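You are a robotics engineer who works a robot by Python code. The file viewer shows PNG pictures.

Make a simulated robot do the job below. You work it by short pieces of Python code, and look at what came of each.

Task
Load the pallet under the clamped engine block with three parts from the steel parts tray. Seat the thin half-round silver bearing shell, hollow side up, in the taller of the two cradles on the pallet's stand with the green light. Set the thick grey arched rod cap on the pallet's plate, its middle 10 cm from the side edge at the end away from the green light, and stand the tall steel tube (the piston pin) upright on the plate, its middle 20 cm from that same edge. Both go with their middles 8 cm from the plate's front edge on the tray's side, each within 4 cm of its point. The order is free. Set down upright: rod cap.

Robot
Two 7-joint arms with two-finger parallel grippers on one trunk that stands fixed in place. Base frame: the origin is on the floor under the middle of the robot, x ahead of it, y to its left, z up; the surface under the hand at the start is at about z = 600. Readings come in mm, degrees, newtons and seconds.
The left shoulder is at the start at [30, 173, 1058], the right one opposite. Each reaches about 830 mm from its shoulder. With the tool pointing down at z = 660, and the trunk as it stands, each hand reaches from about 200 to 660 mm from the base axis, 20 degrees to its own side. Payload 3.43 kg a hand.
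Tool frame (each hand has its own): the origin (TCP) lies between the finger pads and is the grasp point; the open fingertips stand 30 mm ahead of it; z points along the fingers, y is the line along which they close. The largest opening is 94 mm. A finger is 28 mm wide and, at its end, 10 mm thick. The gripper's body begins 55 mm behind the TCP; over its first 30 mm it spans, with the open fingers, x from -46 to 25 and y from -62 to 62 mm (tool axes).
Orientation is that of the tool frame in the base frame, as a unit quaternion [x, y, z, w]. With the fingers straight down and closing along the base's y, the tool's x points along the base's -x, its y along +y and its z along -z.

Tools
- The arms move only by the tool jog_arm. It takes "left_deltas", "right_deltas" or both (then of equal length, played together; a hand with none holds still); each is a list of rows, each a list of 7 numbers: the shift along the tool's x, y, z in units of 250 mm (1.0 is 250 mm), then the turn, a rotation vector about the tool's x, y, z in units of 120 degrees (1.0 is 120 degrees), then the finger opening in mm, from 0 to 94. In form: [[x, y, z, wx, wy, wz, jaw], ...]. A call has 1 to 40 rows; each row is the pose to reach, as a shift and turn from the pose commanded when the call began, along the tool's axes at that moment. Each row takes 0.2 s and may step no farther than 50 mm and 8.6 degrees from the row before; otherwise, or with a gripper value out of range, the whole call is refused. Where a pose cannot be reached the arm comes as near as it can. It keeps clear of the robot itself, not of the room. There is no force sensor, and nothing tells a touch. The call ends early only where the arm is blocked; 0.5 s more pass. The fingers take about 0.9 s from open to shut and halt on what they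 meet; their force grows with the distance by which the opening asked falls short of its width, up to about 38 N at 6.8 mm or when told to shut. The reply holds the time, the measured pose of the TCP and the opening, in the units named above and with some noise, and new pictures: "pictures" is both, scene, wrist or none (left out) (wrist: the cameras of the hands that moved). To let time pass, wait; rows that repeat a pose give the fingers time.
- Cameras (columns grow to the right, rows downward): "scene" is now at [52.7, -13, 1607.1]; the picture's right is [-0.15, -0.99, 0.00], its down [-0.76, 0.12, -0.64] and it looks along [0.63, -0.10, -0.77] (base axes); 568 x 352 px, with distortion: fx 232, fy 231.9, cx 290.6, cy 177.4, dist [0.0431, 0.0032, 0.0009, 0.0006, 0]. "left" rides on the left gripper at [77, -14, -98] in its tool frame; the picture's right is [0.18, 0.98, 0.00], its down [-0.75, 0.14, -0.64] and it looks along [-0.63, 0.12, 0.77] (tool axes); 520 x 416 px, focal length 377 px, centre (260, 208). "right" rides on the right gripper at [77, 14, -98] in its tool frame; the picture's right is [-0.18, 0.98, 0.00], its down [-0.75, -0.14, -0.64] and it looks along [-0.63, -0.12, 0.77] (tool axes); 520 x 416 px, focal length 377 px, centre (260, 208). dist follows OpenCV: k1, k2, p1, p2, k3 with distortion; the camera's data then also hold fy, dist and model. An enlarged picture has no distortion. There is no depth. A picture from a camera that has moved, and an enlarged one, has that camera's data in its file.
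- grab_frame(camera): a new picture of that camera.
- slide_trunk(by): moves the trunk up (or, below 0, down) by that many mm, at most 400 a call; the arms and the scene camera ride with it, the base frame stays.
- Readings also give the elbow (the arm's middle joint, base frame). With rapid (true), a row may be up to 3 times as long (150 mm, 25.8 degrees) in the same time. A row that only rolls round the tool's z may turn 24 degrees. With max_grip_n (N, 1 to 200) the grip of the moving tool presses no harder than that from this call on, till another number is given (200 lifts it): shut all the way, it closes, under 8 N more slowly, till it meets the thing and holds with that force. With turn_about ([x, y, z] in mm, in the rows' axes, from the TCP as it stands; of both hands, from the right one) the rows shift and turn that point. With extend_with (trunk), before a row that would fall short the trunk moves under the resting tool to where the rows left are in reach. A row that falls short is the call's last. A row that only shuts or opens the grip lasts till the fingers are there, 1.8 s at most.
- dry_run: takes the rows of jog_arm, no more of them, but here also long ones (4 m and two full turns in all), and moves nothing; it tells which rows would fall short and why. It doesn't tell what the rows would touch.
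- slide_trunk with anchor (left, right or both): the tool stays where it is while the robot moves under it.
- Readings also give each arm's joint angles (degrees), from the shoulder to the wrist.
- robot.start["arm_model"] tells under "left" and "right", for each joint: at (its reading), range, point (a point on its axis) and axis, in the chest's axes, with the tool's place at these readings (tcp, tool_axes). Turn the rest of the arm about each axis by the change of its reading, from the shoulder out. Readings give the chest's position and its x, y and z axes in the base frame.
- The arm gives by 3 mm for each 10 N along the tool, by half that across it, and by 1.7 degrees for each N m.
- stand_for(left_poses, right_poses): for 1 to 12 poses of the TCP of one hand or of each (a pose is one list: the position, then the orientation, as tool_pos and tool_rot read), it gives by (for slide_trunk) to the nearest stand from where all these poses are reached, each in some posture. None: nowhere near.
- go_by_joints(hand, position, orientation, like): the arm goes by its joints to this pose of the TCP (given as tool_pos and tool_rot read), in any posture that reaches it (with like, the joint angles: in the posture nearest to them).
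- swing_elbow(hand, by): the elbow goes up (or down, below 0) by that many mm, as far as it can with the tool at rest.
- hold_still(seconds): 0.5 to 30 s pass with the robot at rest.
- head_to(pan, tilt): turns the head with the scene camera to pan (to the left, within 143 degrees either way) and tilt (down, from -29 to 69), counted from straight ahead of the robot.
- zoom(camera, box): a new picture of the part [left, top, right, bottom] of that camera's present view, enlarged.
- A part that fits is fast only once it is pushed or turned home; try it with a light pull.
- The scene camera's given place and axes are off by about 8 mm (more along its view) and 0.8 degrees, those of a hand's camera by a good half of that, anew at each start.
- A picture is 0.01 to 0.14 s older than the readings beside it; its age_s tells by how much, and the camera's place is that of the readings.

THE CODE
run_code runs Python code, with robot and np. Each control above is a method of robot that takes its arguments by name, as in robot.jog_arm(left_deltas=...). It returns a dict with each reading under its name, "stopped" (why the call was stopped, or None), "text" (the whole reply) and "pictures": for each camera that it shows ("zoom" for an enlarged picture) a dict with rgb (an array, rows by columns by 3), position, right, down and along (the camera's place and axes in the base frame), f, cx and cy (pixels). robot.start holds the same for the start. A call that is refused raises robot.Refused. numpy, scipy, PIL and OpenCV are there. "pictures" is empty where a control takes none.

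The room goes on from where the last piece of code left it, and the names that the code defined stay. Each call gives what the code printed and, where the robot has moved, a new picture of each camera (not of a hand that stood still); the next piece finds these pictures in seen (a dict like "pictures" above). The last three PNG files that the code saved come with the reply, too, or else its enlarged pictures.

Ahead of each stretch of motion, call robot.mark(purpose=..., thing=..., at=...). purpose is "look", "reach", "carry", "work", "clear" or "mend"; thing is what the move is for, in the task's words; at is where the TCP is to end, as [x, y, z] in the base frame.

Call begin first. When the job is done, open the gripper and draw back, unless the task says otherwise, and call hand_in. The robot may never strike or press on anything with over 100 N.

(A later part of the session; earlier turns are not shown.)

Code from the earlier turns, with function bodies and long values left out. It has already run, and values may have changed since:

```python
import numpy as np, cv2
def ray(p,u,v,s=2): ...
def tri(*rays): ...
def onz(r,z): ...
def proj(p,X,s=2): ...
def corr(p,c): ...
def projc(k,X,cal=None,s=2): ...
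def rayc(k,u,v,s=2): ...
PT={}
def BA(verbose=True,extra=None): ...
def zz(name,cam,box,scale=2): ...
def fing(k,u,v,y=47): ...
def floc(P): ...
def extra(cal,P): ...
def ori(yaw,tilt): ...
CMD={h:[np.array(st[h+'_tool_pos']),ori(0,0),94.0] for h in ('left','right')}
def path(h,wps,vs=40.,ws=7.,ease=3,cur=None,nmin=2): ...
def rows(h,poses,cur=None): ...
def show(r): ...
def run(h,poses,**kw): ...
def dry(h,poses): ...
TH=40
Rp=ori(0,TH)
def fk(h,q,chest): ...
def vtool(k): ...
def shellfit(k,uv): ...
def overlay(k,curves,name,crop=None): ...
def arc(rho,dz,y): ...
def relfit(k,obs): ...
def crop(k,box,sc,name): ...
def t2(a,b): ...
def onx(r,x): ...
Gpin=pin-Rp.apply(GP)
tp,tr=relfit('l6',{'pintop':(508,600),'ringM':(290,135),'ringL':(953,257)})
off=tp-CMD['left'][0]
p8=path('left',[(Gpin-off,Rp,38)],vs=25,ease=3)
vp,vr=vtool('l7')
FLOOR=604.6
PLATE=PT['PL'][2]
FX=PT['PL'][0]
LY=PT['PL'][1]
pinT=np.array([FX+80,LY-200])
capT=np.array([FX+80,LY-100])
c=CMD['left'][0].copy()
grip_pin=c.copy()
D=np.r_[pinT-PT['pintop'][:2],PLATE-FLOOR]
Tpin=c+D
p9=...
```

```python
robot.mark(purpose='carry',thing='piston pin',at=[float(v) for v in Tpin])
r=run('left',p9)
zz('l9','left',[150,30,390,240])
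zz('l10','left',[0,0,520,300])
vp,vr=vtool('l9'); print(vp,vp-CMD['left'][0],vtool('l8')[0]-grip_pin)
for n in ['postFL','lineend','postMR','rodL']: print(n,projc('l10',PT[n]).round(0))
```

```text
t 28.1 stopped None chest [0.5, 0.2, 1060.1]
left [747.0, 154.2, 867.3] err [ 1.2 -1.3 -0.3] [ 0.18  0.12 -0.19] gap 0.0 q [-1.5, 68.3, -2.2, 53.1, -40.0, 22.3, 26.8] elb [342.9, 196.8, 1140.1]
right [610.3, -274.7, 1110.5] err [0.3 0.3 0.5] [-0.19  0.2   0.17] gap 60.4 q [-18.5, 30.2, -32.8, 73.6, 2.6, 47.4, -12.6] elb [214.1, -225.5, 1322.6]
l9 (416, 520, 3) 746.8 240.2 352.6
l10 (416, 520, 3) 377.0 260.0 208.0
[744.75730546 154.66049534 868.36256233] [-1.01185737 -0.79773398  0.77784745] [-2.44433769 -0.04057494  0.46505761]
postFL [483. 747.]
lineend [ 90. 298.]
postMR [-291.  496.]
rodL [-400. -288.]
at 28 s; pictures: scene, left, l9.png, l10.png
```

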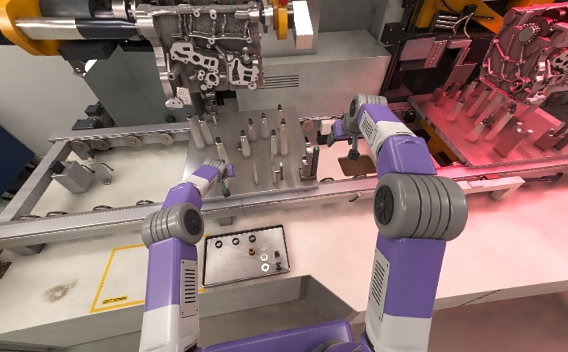

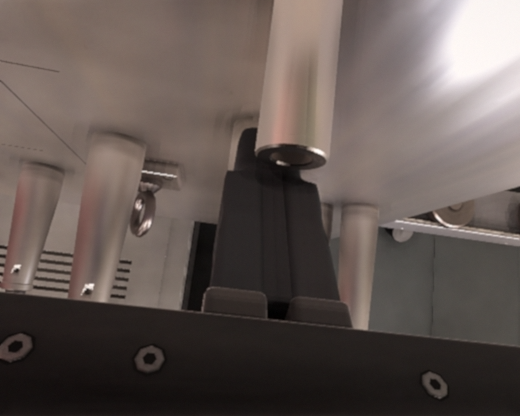

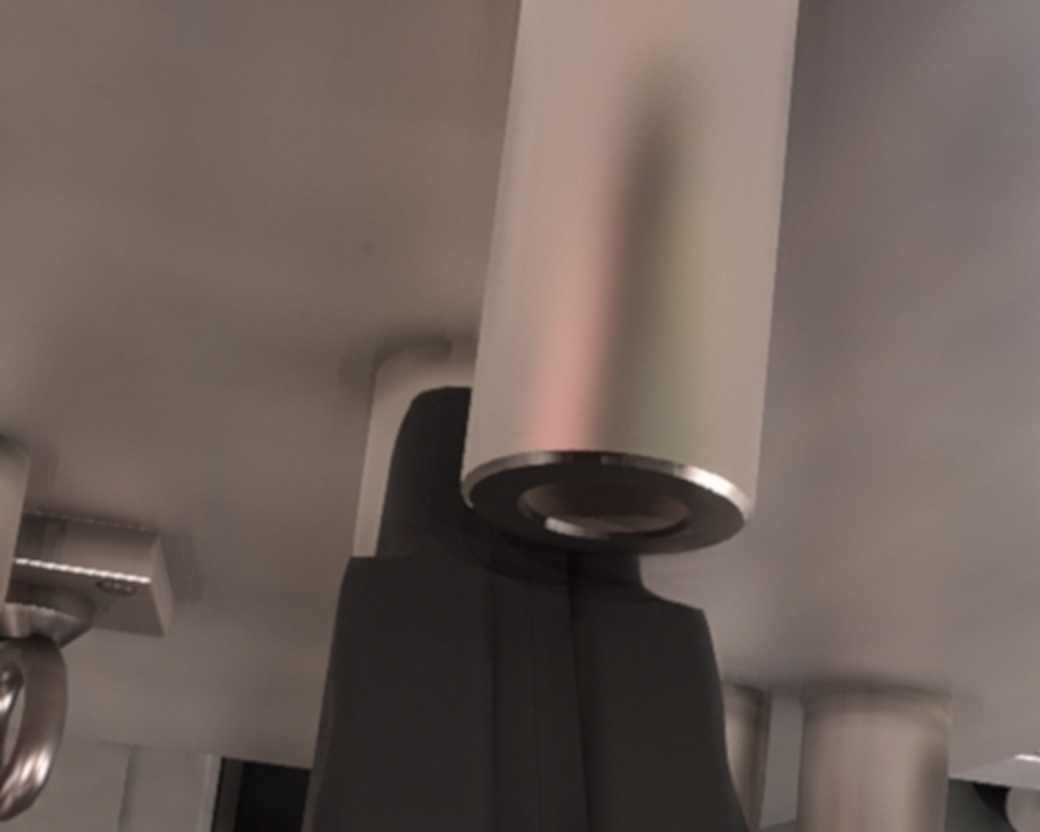

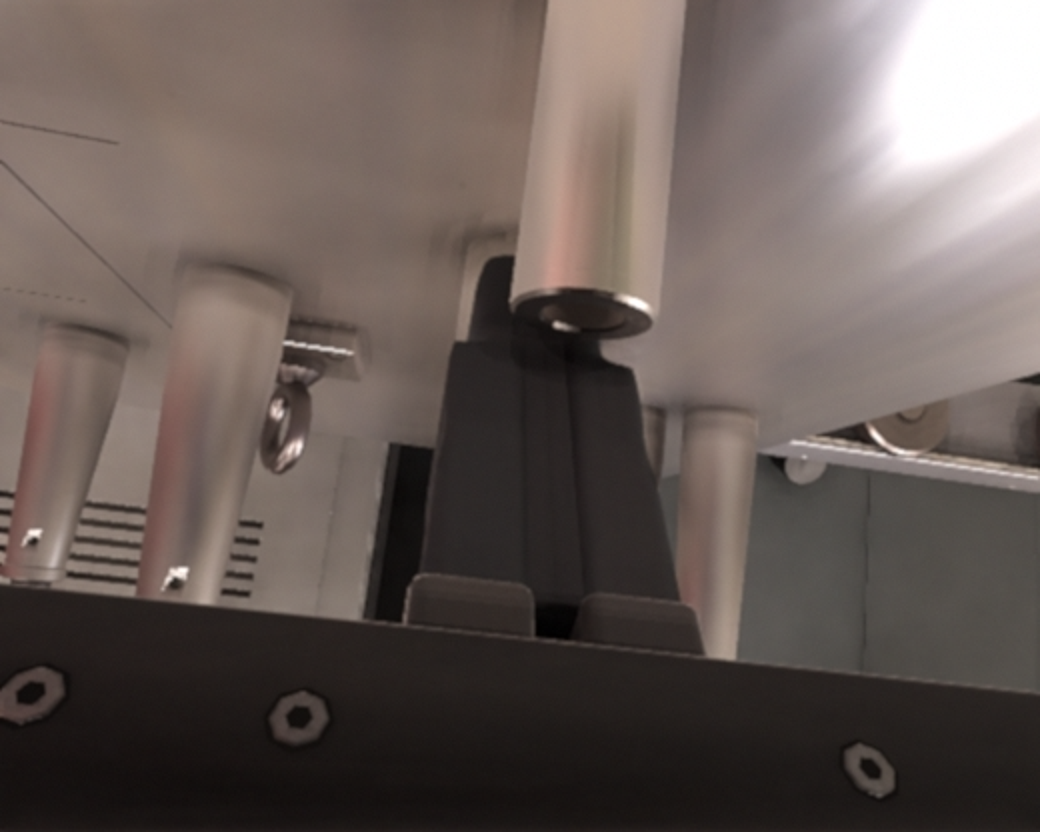

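```python
print(r['text'])
zz('s18','scene',[195,150,255,205])
zz('l11','left',[180,0,420,200])
```

```text
time: 28.1
left_tool_pos: [747.0, 154.2, 867.3]
left_tool_rot: [-0.001, 0.94, -0.002, 0.341]
left_finger_gap: 0.0
left_joint angles: [-1.5, 68.3, -2.2, 53.1, -40.0, 22.3, 26.8]
left_elbow: [342.9, 196.8, 1140.1]
right_tool_pos: [610.3, -274.7, 1110.5]
right_tool_rot: [0.001, 0.966, 0.002, 0.257]
right_finger_gap: 60.4
right_joint angles: [-18.5, 30.2, -32.8, 73.6, 2.6, 47.4, -12.6]
right_elbow: [214.1, -225.5, 1322.6]
left joints allow a turn about the tool's z of: [210.0, -200.0]
trunk travel left (down, up): [-175.0, 235.0]
chest position: [0.5, 0.2, 1060.1]
chest axes: [[1.0, 0.0, -0.0001], [0.0, 1.0, 0.0], [0.0001, 0.0, 1.0]]
head pan, tilt: [-8.9, 50.0]
s18 (351, 568, 3) 1483.6 701.2 174.9
l11 (416, 520, 3) 784.2 176.8 432.6
at 28 s; pictures: s18.png, l11.png
```

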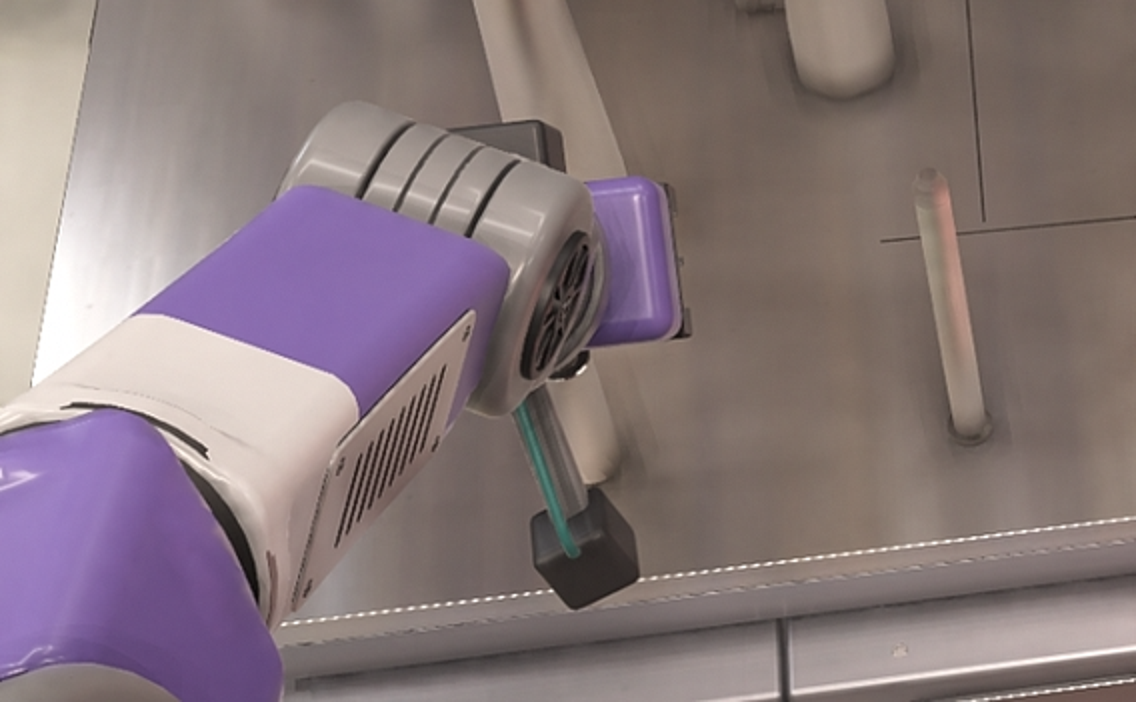

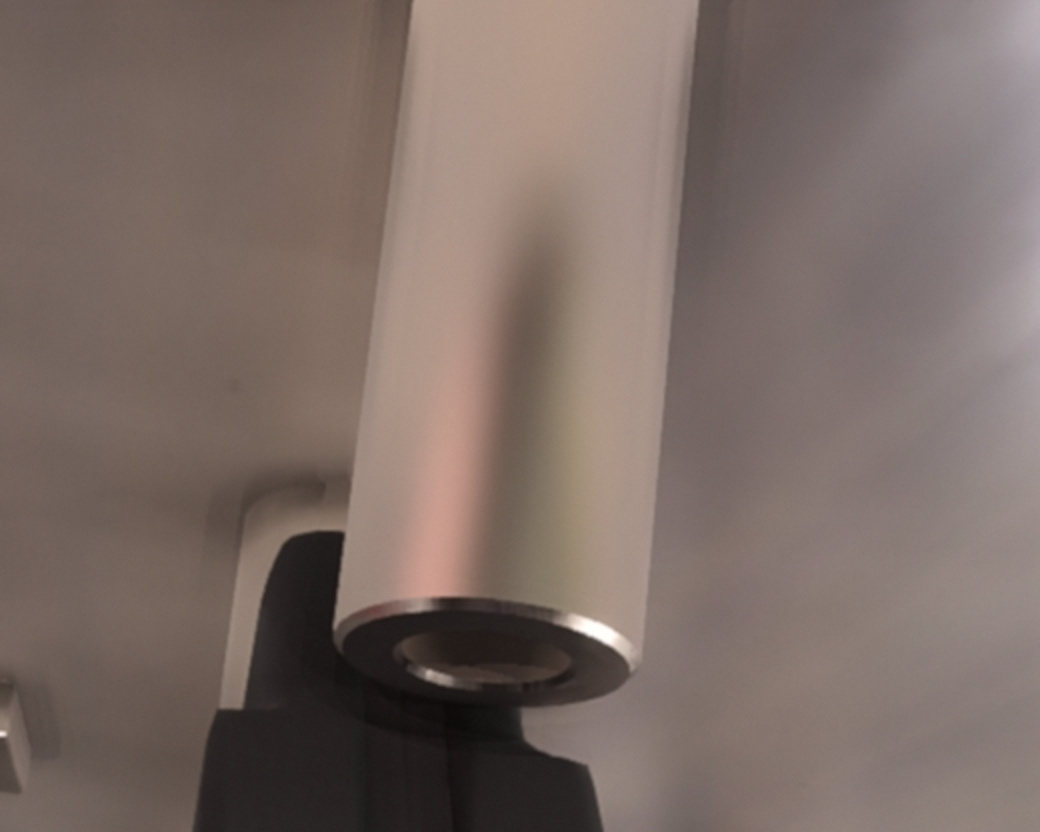

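```python
def ell(k,a,b,dia):
    o,d1=rayc(k,*a); _,d2=rayc(k,*b); ang=np.arccos(d1@d2); m=(d1+d2)/np.linalg.norm(d1+d2)
    return o+m*dia/2/np.sin(ang/2)
o,d1=rayc('l7',363,627); _,d2=rayc('l7',606,655); dia=2*np.linalg.norm(PT['pintop']-o)*np.sin(np.arccos(d1@d2)/2); print('dia',dia)
top=ell('l11',(333,634),(642,668),dia); print(top)
print(onz(rayc('l11',487,651),PLATE+55))
zz('s19','scene',[214,170,236,192])
circ=lambda c,rr:[np.array(c)+[rr*np.cos(a),rr*np.sin(a),0] for a in np.radians(np.arange(0,360,20))]
overlay('s19',[(circ(top,10),(255,0,0)),(circ([top[0],top[1],PLATE],10),(0,255,0))],'o1.png')
print('pin top in tool frame',vr.inv().apply(top-vp))
```

```text
dia 20.196811194945923
[723.23894569 157.74426289 855.75349794]
[730.5 159.2 853.2]
s19 (351, 568, 3) 3703.6 1327.4 118.6
pin top in tool frame [24.57818581  3.2218817  -4.13160922]
at 28 s; pictures: s19.png, o1.png
```

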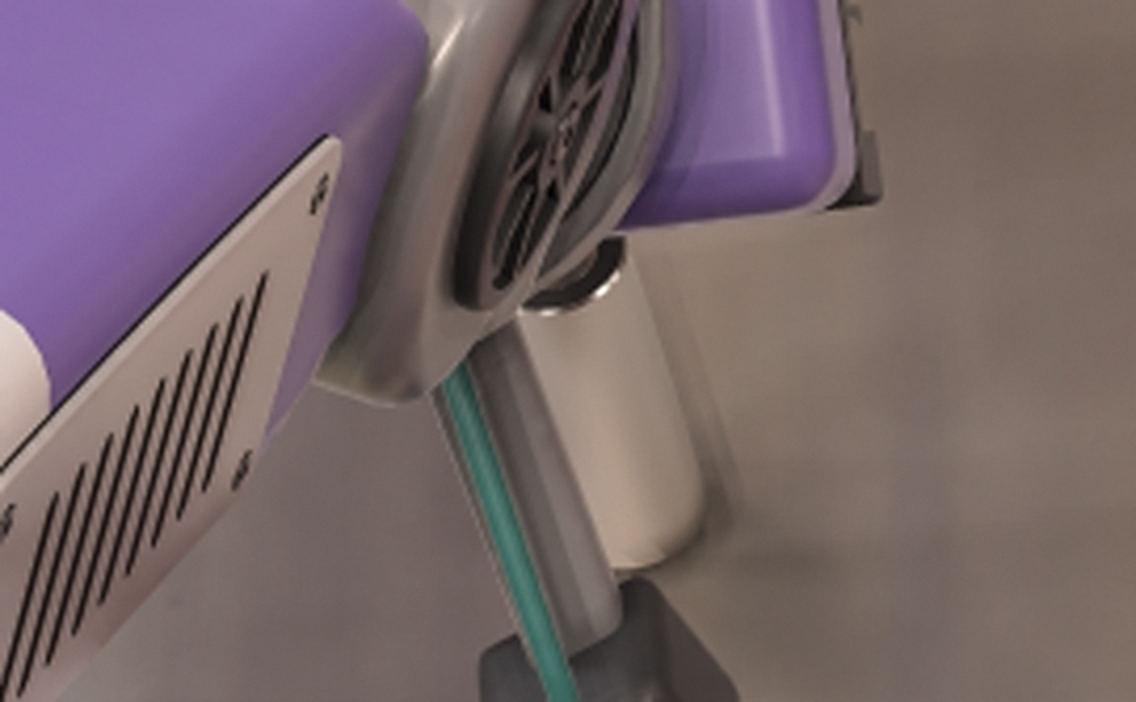

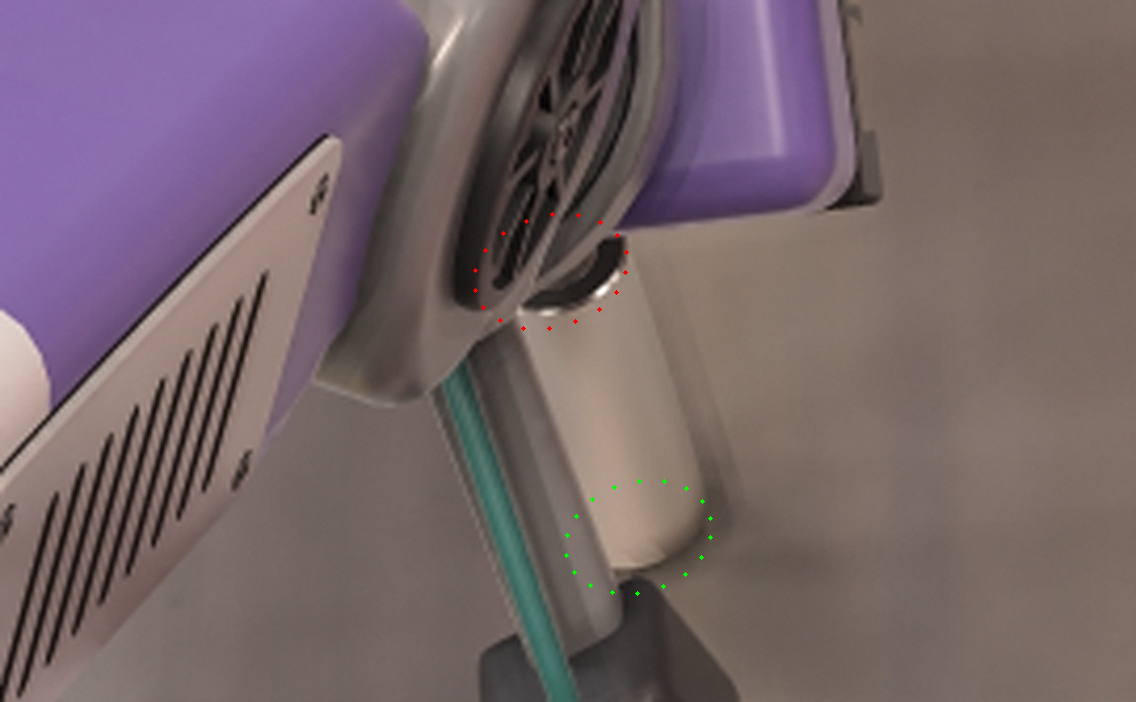

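```python
robot.mark(purpose='mend',thing='piston pin',at=[717.,158.,850.])
c=CMD['left'][0].copy()
r=run('left',[[c+[0,1,2.5],Rp,0],[c+[0,2.5,4],Rp,46],[c+[0,3,4],Rp,46],[c+[0,3,4],Rp,46]],max_grip_n=200)
zz('l12','left',[180,0,420,200])
zz('s20','scene',[214,170,236,192])
```

```text
t 29.0 stopped None chest [0.4, 0.2, 1060.1]
left [747.1, 159.2, 870.7] err [ 1.3  0.7 -0.9] [ 0.18  0.12 -0.19] gap 46.2 q [-1.1, 67.9, -1.7, 53.0, -39.9, 22.7, 26.0] elb [344.2, 200.1, 1143.7]
right [610.3, -274.7, 1110.5] err [0.3 0.3 0.5] [-0.19  0.2   0.17] gap 60.4 q [-18.5, 30.2, -32.8, 73.6, 2.6, 47.4, -12.6] elb [214.1, -225.5, 1322.6]
l12 (416, 520, 3) 784.2 176.8 432.6
s20 (351, 568, 3) 3703.6 1327.4 118.6
at 29 s; pictures: scene, left, l12.png, s20.png
```

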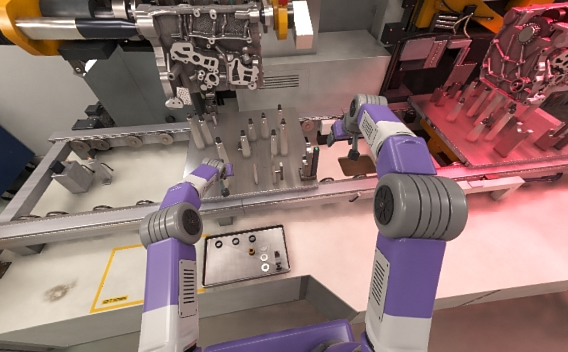

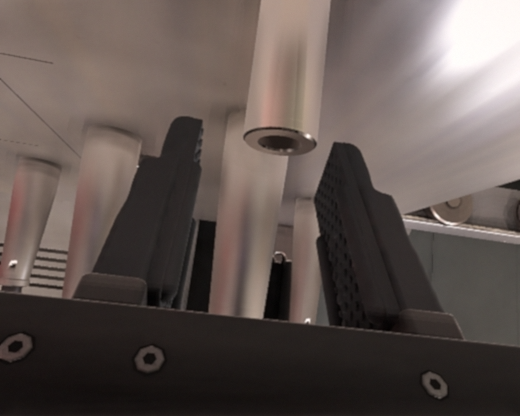

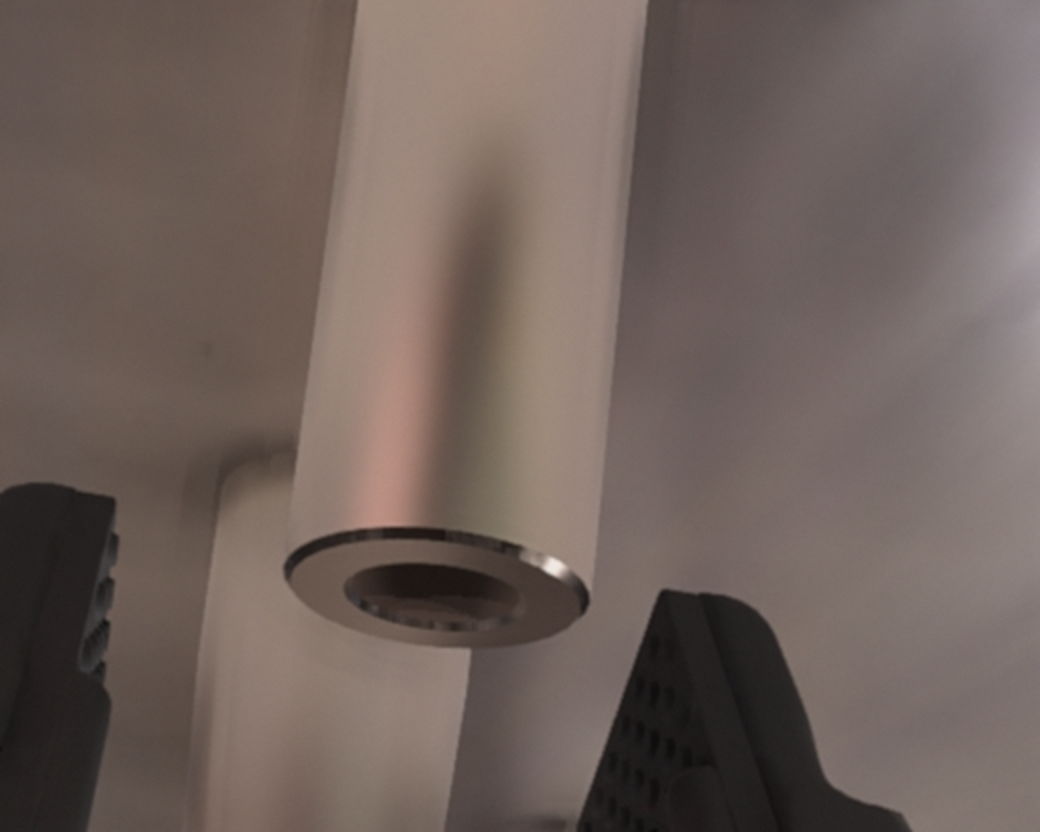

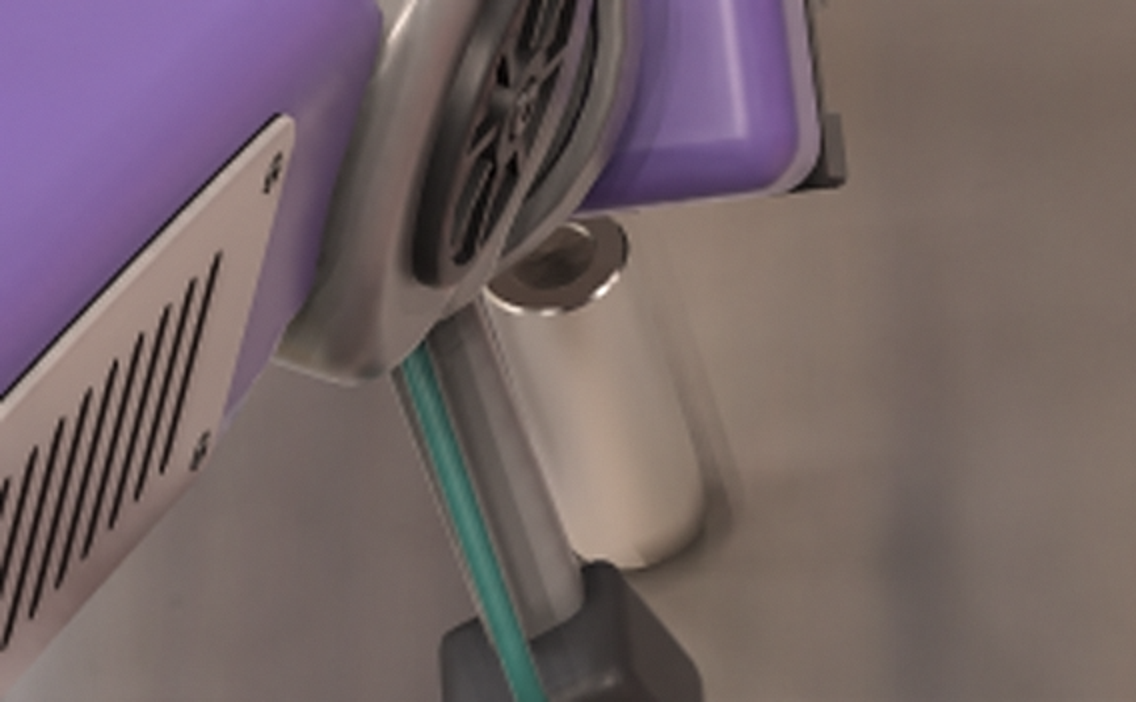

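```python
top,res=tri(rayc('l12',437,587),rayc('s20',553,261)); print(top,res,ell('l12',(284,570),(591,605),19.9))
vp,vr=vtool('l12'); off=vp-CMD['left'][0]; print(off)
top=(top+ell('l12',(284,570),(591,605),19.9))/2
G2=top+[0,0,-19]-Rp.apply([0,0,15]); print(G2)
robot.mark(purpose='mend',thing='piston pin',at=[float(v) for v in G2])
r=run('left',path('left',[(G2-off,Rp,46)],vs=14,ease=2))
zz('l13','left',[150,30,390,280])
vp,vr=vtool('l13'); print(vp,projc('l13',top))
```

```text
[726.2 158.4 854.2] [0.6, 0.6] [722.17106229 158.34787673 855.89613931]
[-0.8175649   0.75144351  0.17946168]
[714.543717   158.37393837 847.5387363 ]
t 30.3 stopped None chest [0.4, 0.1, 1060.1]
left [717.3, 158.6, 848.5] err [1.9 1.  1.1] [-0.04  0.01 -0.11] gap 46.2 q [-5.3, 64.5, -10.9, 66.4, -41.5, 12.2, 34.8] elb [336.2, 187.2, 1169.7]
right [610.3, -274.7, 1110.5] err [0.3 0.3 0.5] [-0.19  0.2   0.17] gap 60.4 q [-18.5, 30.2, -32.8, 73.6, 2.6, 47.4, -12.6] elb [214.1, -225.5, 1322.6]
l13 (416, 520, 3) 627.3 243.4 296.2
[715.05363174 158.8679864  847.44944298] [470.36498262 694.01451126]
at 30 s; pictures: scene, left, l13.png
```

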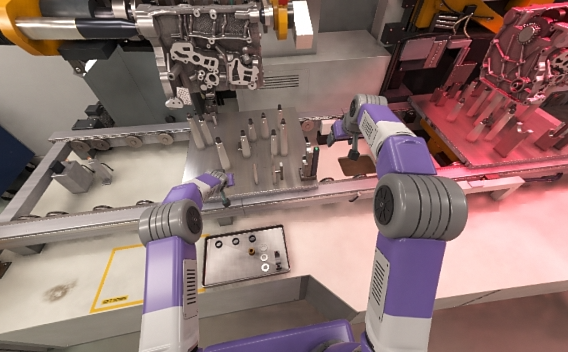

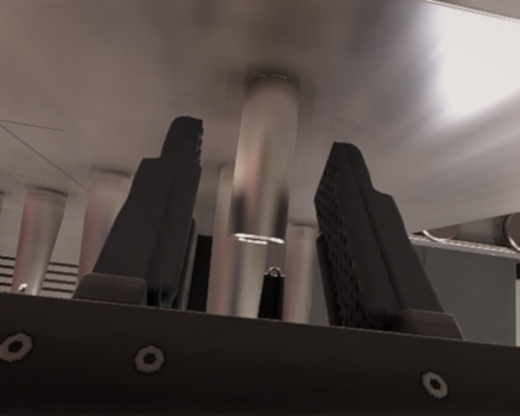

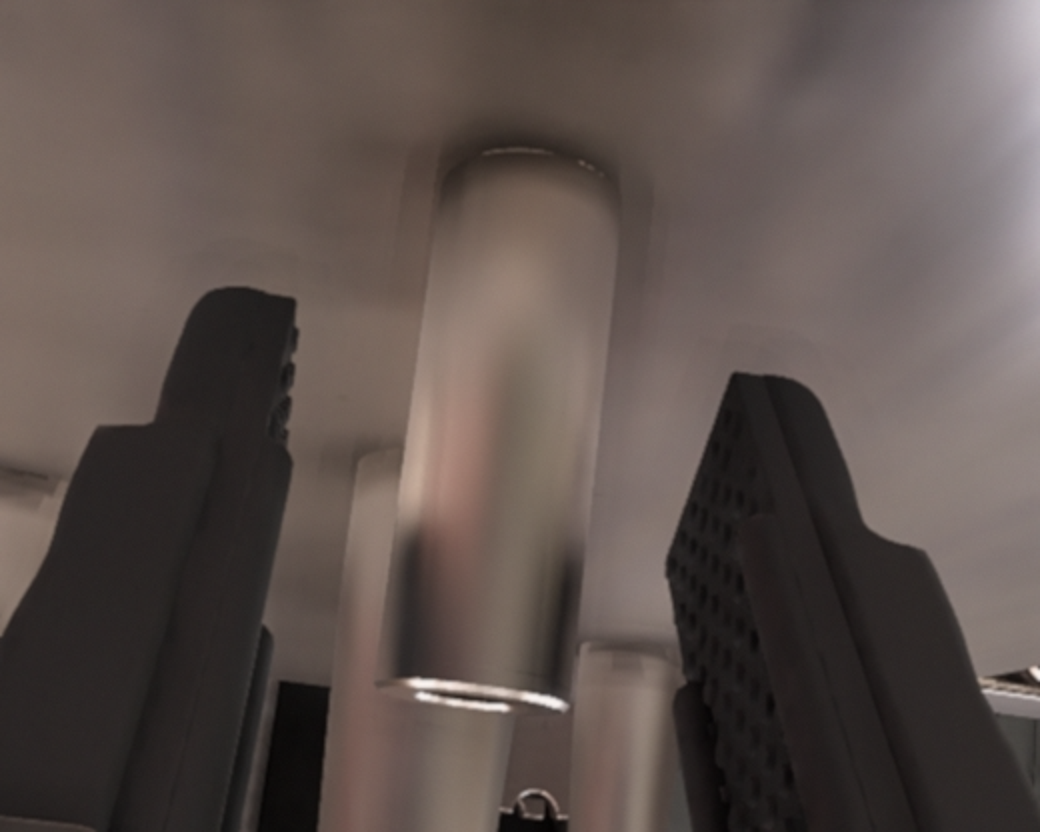

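```python
c=CMD['left'][0].copy()
r=run('left',[[c,Rp,0]])
zz('l14','left',[150,30,390,280])
D=np.r_[pinT-np.array([725.,158.4]),0]
robot.mark(purpose='carry',thing='piston pin',at=[float(v) for v in c+D])
pp=[[c+D*a+[0,0,b],Rp,0] for a,b in [(0.02,4),(0.25,8),(0.6,8),(0.9,6),(1,2.5),(1,0)]]
r=run('left',pp)
zz('l15','left',[150,30,390,280])
print(vtool('l14')[0],vtool('l15')[0])
```

```text
t 31.3 stopped None chest [0.4, 0.2, 1060.1]
left [717.4, 158.5, 848.6] err [2.  0.9 1.2] [-0.04  0.01 -0.11] gap 22.4 q [-5.3, 64.5, -10.9, 66.4, -41.5, 12.3, 34.8] elb [336.2, 187.2, 1169.7]
right [610.3, -274.7, 1110.5] err [0.3 0.3 0.5] [-0.19  0.2   0.17] gap 60.4 q [-18.5, 30.2, -32.8, 73.6, 2.6, 47.4, -12.6] elb [214.1, -225.5, 1322.6]
l14 (416, 520, 3) 627.3 243.4 296.2
t 32.9 stopped None chest [0.1, -0.5, 1057.4]
left [743.4, 152.9, 847.2] err [ 0.4 -1.1 -0.2] [-0.04 -0.13 -0.11] gap 22.4 q [-1.1, 69.6, -2.4, 54.2, -43.3, 20.1, 30.2] elb [342.9, 196.2, 1135.3]
right [610.2, -274.7, 1110.6] err [0.2 0.3 0.6] [-0.19  0.2   0.17] gap 60.4 q [-18.6, 30.1, -32.9, 73.3, 2.6, 47.7, -12.5] elb [213.1, -226.4, 1319.3]
l15 (416, 520, 3) 627.3 243.4 296.2
[715.15045666 158.87967367 847.44116158] [740.96193531 153.97109537 847.91323966]
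at 33 s; pictures: scene, left, l14.png, l15.png
```

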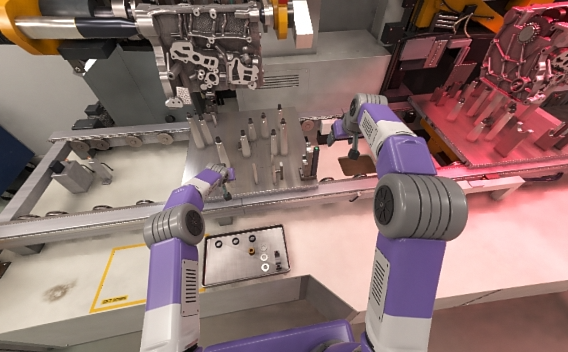

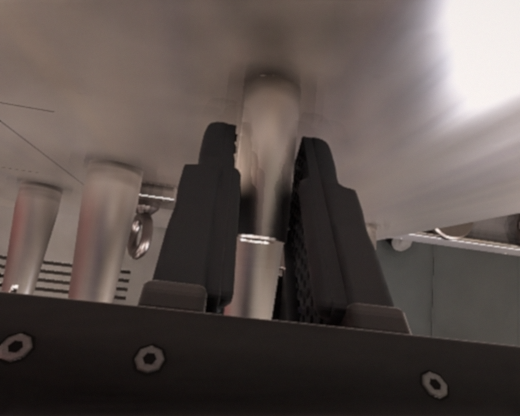

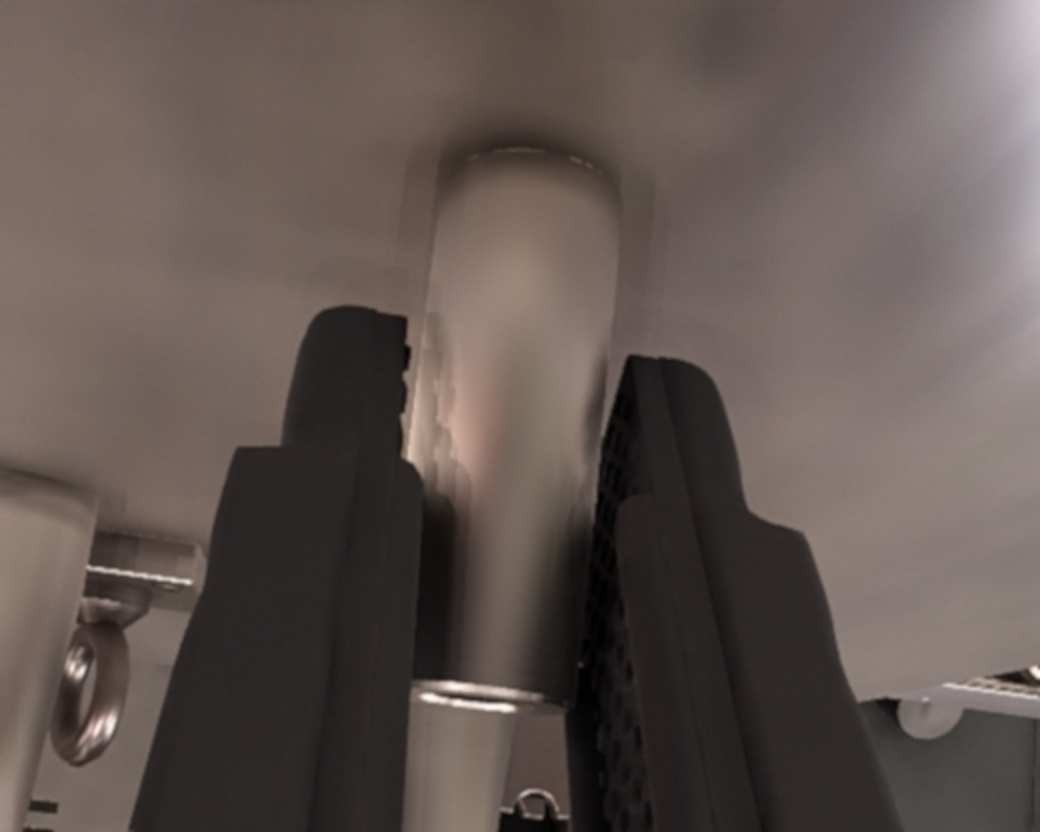

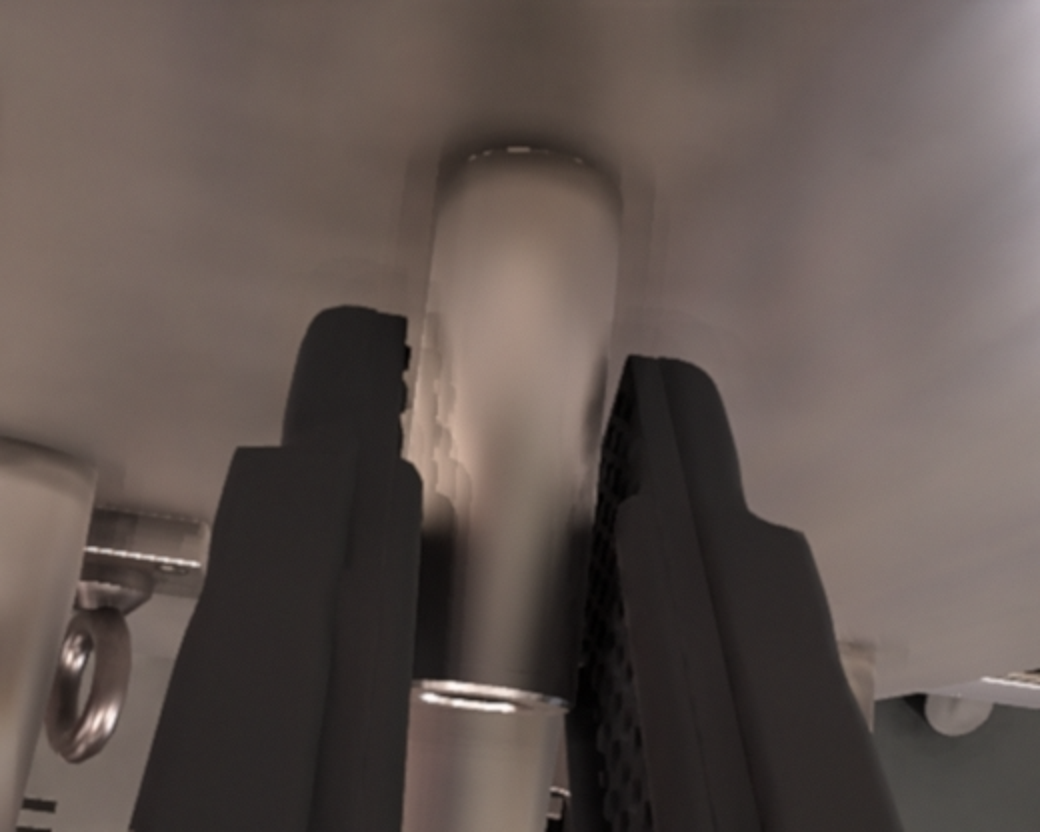

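```python
c=CMD['left'][0].copy()
robot.mark(purpose='clear',thing='piston pin',at=[float(v) for v in c+[-60,0,60]])
r=run('left',[[c,Rp,50]])
zz('l16','left',[150,30,390,280])
print('cap top',[onz(rayc('s15',u,v),z) for z in (622,628) for u,v in [(449,121),(566,101),(503,519),(626,498)]])
print('cap bottom',[onz(rayc('s15',u,v),FLOOR) for u,v in [(508,558),(628,536)]])
```

```text
t 33.7 stopped None chest [0.1, -0.5, 1057.4]
left [743.2, 154.2, 845.5] err [ 0.2  0.2 -1.9] [0.   0.01 0.  ] gap 50.2 q [-1.1, 69.7, -2.5, 54.2, -43.4, 20.0, 30.3] elb [346.3, 195.8, 1129.4]
right [610.2, -274.7, 1110.6] err [0.2 0.3 0.6] [-0.19  0.2   0.17] gap 60.4 q [-18.6, 30.1, -32.9, 73.3, 2.6, 47.7, -12.5] elb [213.1, -226.4, 1319.3]
l16 (416, 520, 3) 627.3 243.4 296.2
cap top [array([472.5, -12.7, 622. ]), array([472.9, -34.5, 622. ]), array([398.8, -13.8, 622. ]), array([399. , -35.7, 622. ]), array([470. , -12.7, 628. ]), array([470.4, -34.4, 628. ]), array([396.7, -13.8, 628. ]), array([396.9, -35.6, 628. ])]
cap bottom [array([397.8, -13.8, 604.6]), array([398.3, -35.6, 604.6])]
at 34 s; pictures: scene, left, l16.png
```

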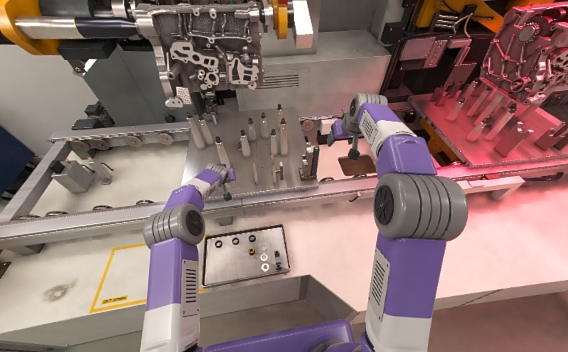

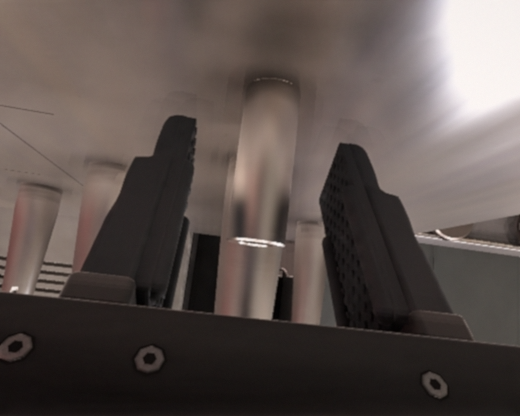

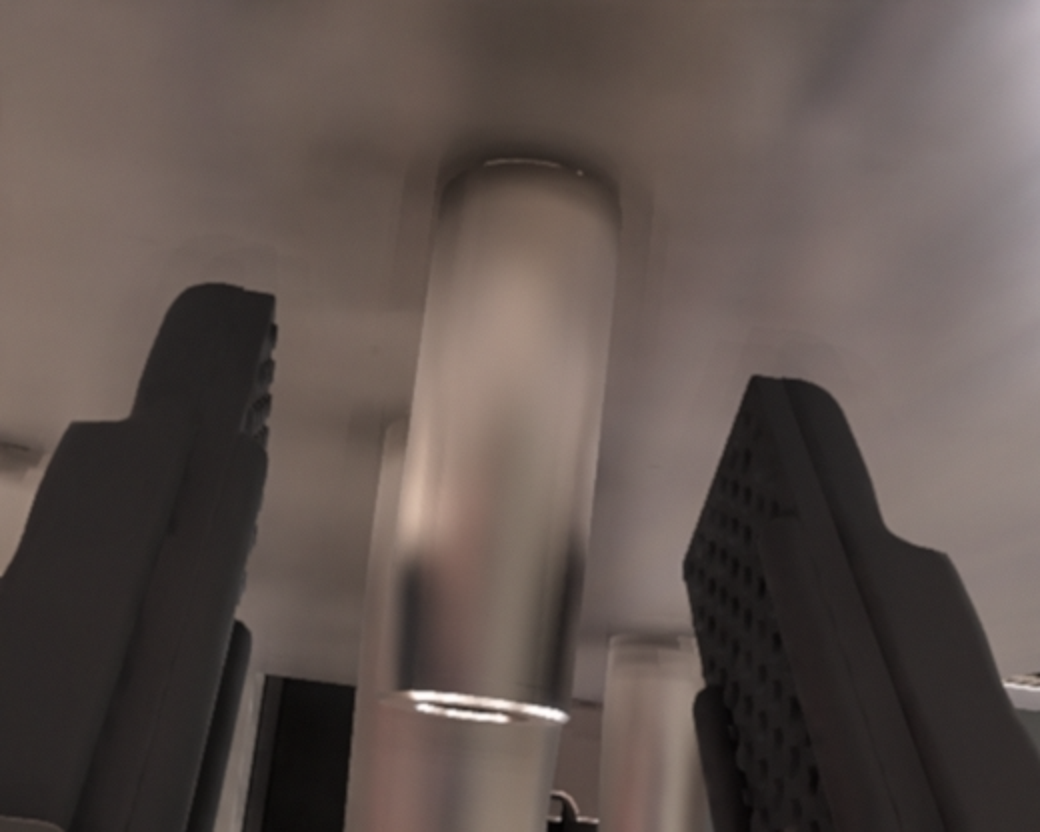

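```python
capC=np.array([434.8,-24.2,629.]); Rc=ori(0.7,TH)
Gcap=capC-Rc.apply([0,0,15]); preCap=Gcap+[-30,12,66]; print(Gcap,preCap)
c=CMD['left'][0].copy()
p10=path('left',[(c+[-42,0,46],Rp,52),(np.array([600,112,882.]),Rp,52),(np.array([470,25,795.]),Rc,50),(preCap,Rc,48)],vs=38)
for p in p10: print(p[0].round(0),end=' ')
dry('left',p10)
```

```text
[425.15890543 -24.31779405 640.49066665] [395.15890543 -12.31779405 706.49066665]
[736. 154. 859.] [721. 154. 882.] [687. 152. 893.] [651. 139. 890.] [618. 122. 885.] [585. 104. 878.] [555.  85. 864.] [528.  65. 846.] [503.  46. 825.] [478.  29. 802.] [452.  15. 778.] [428.   3. 751.] [411.  -5. 729.] [400. -10. 714.] [395. -12. 706.] 15 every row is in reach
at 34 s; pictures: scene
```

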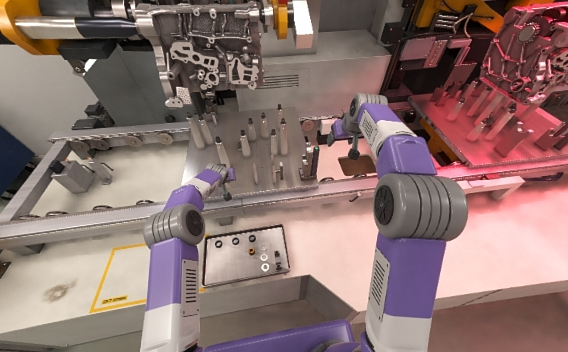

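```python
robot.mark(purpose='reach',thing='rod cap',at=[float(v) for v in Gcap])
r=run('left',p10)
zz('l17','left',[130,0,330,160])
zz('s21','scene',[205,160,240,190])
vp,vr=vtool('l17'); print(vp,vp-CMD['left'][0])
```

```text
t 37.3 stopped None chest [0.2, 0.1, 1059.8]
left [394.1, -12.6, 705.7] err [-1.1 -0.3 -0.8] [-0.07 -0.24  0.11] gap 47.7 q [-69.7, 91.4, -36.2, 123.3, 14.8, -33.5, 50.7] elb [163.6, -111.1, 1124.2]
right [610.3, -274.7, 1110.5] err [0.3 0.3 0.5] [-0.19  0.2   0.17] gap 60.4 q [-18.5, 30.2, -32.8, 73.5, 2.6, 47.4, -12.6] elb [213.5, -224.5, 1323.0]
l17 (416, 520, 3) 980.2 338.0 540.8
s21 (351, 568, 3) 2716.6 1078.5 203.6
[392.4512583  -11.98309404 706.74583574] [-2.70764713  0.33470001  0.25516909]
at 37 s; pictures: scene, left, l17.png, s21.png
```

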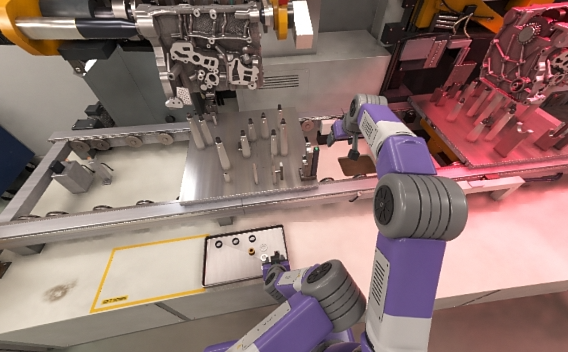

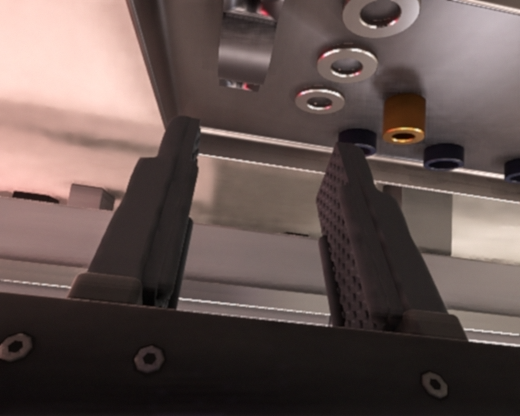

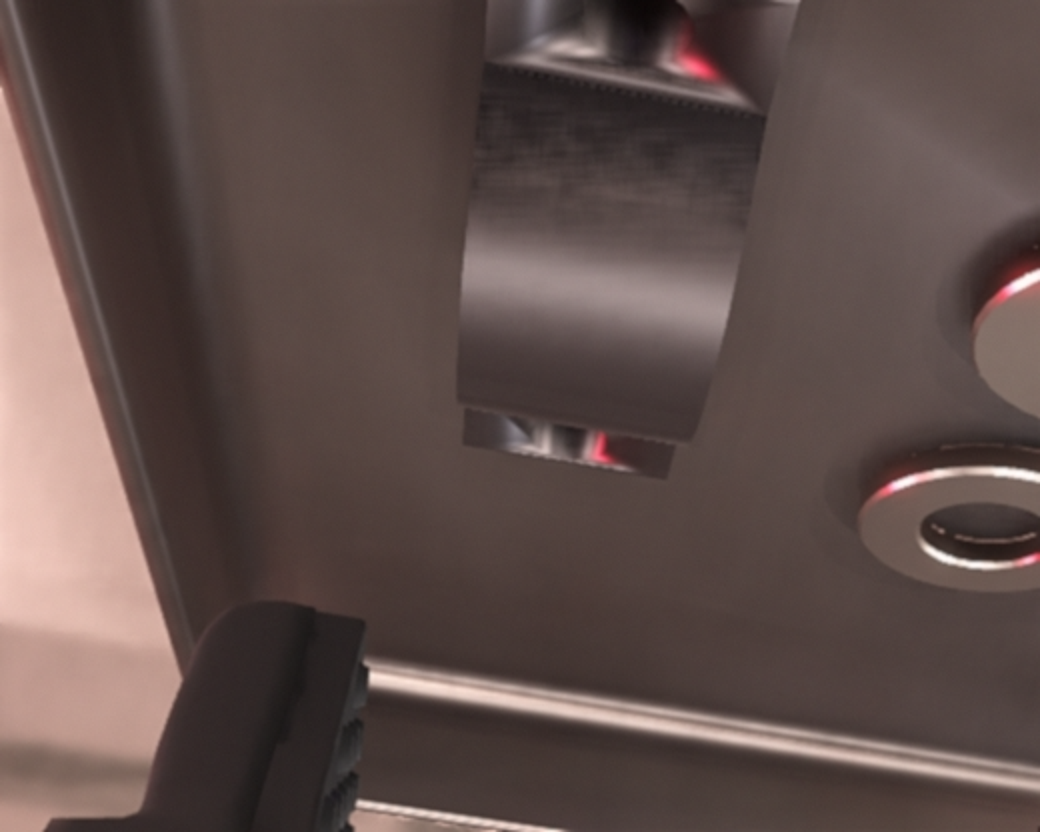

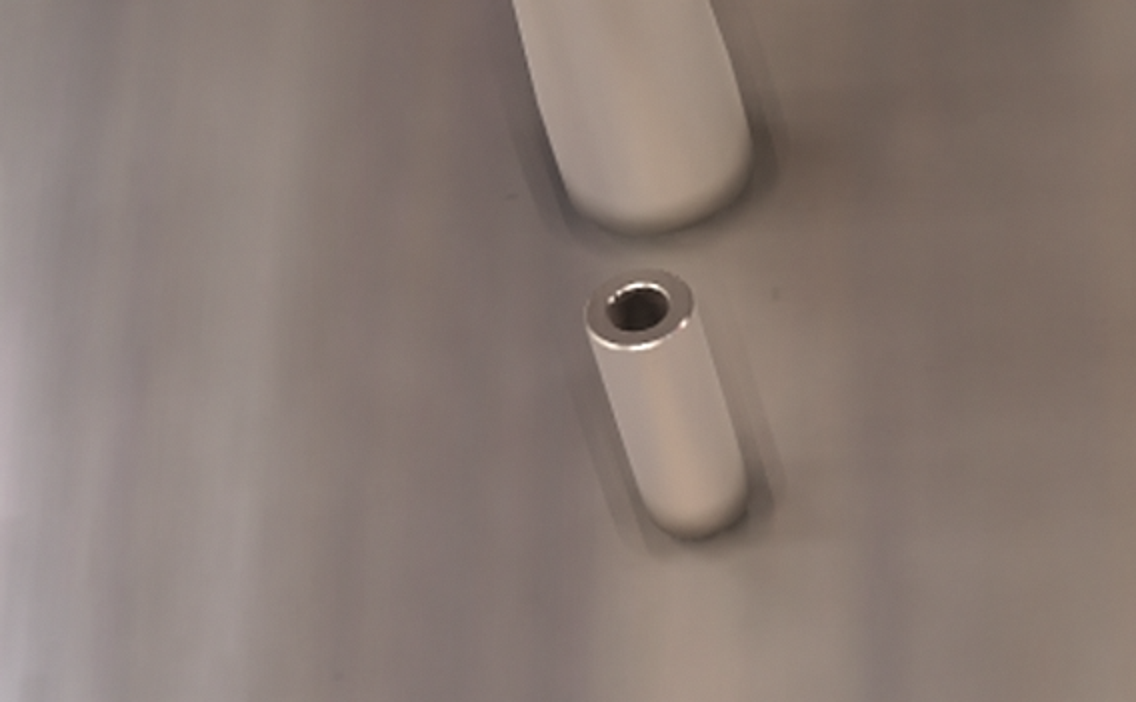

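```python
K=[tri(rayc('l17',*a),rayc('s15',*b)) for a,b in [((464,444),(566,101)),((667,478),(449,121)),((484,64),(615,426)),((767,116),(494,446))]]
for k in K: print(k)
print('washers',tri(rayc('l17',990,535),rayc('s3',443,254)))
cx=434.8
for u in [(458,403),(693,443)]:
    o,d=rayc('l17',*u); v=np.array([cx,0,FLOOR])-o; d2=d[[0,2]]/np.linalg.norm(d[[0,2]]); print('R',abs(v[0]*d2[1]-v[2]*d2[0]))
print('pin',onz(rayc('s21',639,308),PLATE+55.6), pinT)
```

```text
(array([471.6, -34.1, 625. ]), [0.4, 0.4])
(array([471.2, -12.1, 624.9]), [0.5, 0.5])
(array([410.6, -35.2, 625.5]), [0.2, 0.2])
(array([410.6, -13.3, 624.9]), [0.5, 0.5])
washers (array([502.5,  32.6, 608.3]), [0.8, 0.8])
R 31.532633624262644
R 31.149888046916416
pin [754.3 154.  853.8] [752.67630323 154.75338047]
at 37 s; pictures: none, as the robot has not moved
```

```python
def planeof(k,a,b):
    o,d1=rayc(k,*a);_,d2=rayc(k,*b); n=np.cross(d1,d2); return o,n/np.linalg.norm(n)
o1,n1=planeof('l17',(3,10),(186,650))
for u in [(752,10),(833,480)]:
    o,d=rayc('s15',*u); print('rim',(o+d*((o1-o)@n1)/(d@n1)).round(1))
capC=np.array([434.8,-23.8,629.]); Rc=ori(1.0,TH)
Gcap=capC-Rc.apply([0,0,17.5])
off=vp-CMD['left'][0]+[0.5,0,-0.5]
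p11=path('left',[(Gcap-off+[-9,1,24],Rc,38),(Gcap-off,Rc,38)],vs=22,ease=3)
for p in p11: print(p[0].round(0),round(p[2]),end=' ')
dry('left',p11)
```

```text
rim [483.9 -71.1 624.4]
rim [395.1 -72.3 625.5]
[399. -15. 701.] 46 [406. -19. 689.] 41 [415. -23. 671.] 38 [421. -24. 657.] 38 [424. -24. 647.] 38 [426. -24. 643.] 38 6 every row is in reach
at 37 s; pictures: scene
```

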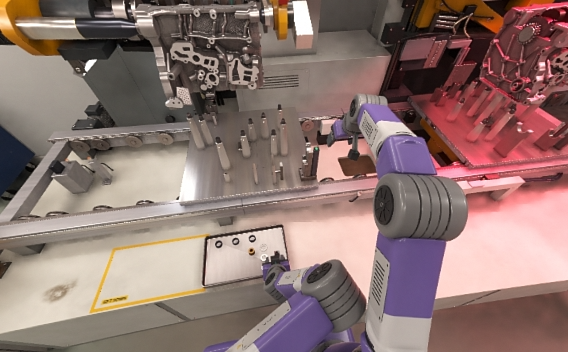

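```python
r=run('left',p11)
zz('l18','left',[150,30,390,240])
vp,vr=vtool('l18'); print(vp,Gcap)
for X in [(410.6,-35.2,625),(410.6,-13.3,625),(398,-35.4,625),(398,-13.5,625),(398,-35.4,604.6),(398,-13.5,604.6),(438,-34.8,636),(438,-12.8,636)]: print(X,projc('l18',X).round(0))
```

```text
t 39.0 stopped None chest [0.2, 0.1, 1059.8]
left [424.7, -23.4, 642.2] err [-1.1  0.9 -0.5] [-0.25 -0.13 -0.01] gap 37.8 q [-64.6, 101.7, -36.2, 108.6, 18.4, -29.9, 49.5] elb [183.2, -113.5, 1064.7]
right [610.3, -274.7, 1110.5] err [0.3 0.3 0.5] [-0.19  0.2   0.17] gap 60.4 q [-18.5, 30.2, -32.8, 73.5, 2.6, 47.4, -12.6] elb [213.5, -224.5, 1323.0]
l18 (416, 520, 3) 746.8 240.2 352.6
[422.91512084 -24.21051037 643.02922698] [423.55293007 -23.99631834 642.40577775]
(410.6, -35.2, 625) [405. 439.]
(410.6, -13.3, 625) [689. 488.]
(398, -35.4, 625) [423. 374.]
(398, -13.5, 625) [741. 431.]
(398, -35.4, 604.6) [460.  95.]
(398, -13.5, 604.6) [766. 158.]
(438, -34.8, 636) [360. 656.]
(438, -12.8, 636) [595. 692.]
at 39 s; pictures: scene, left, l18.png
```

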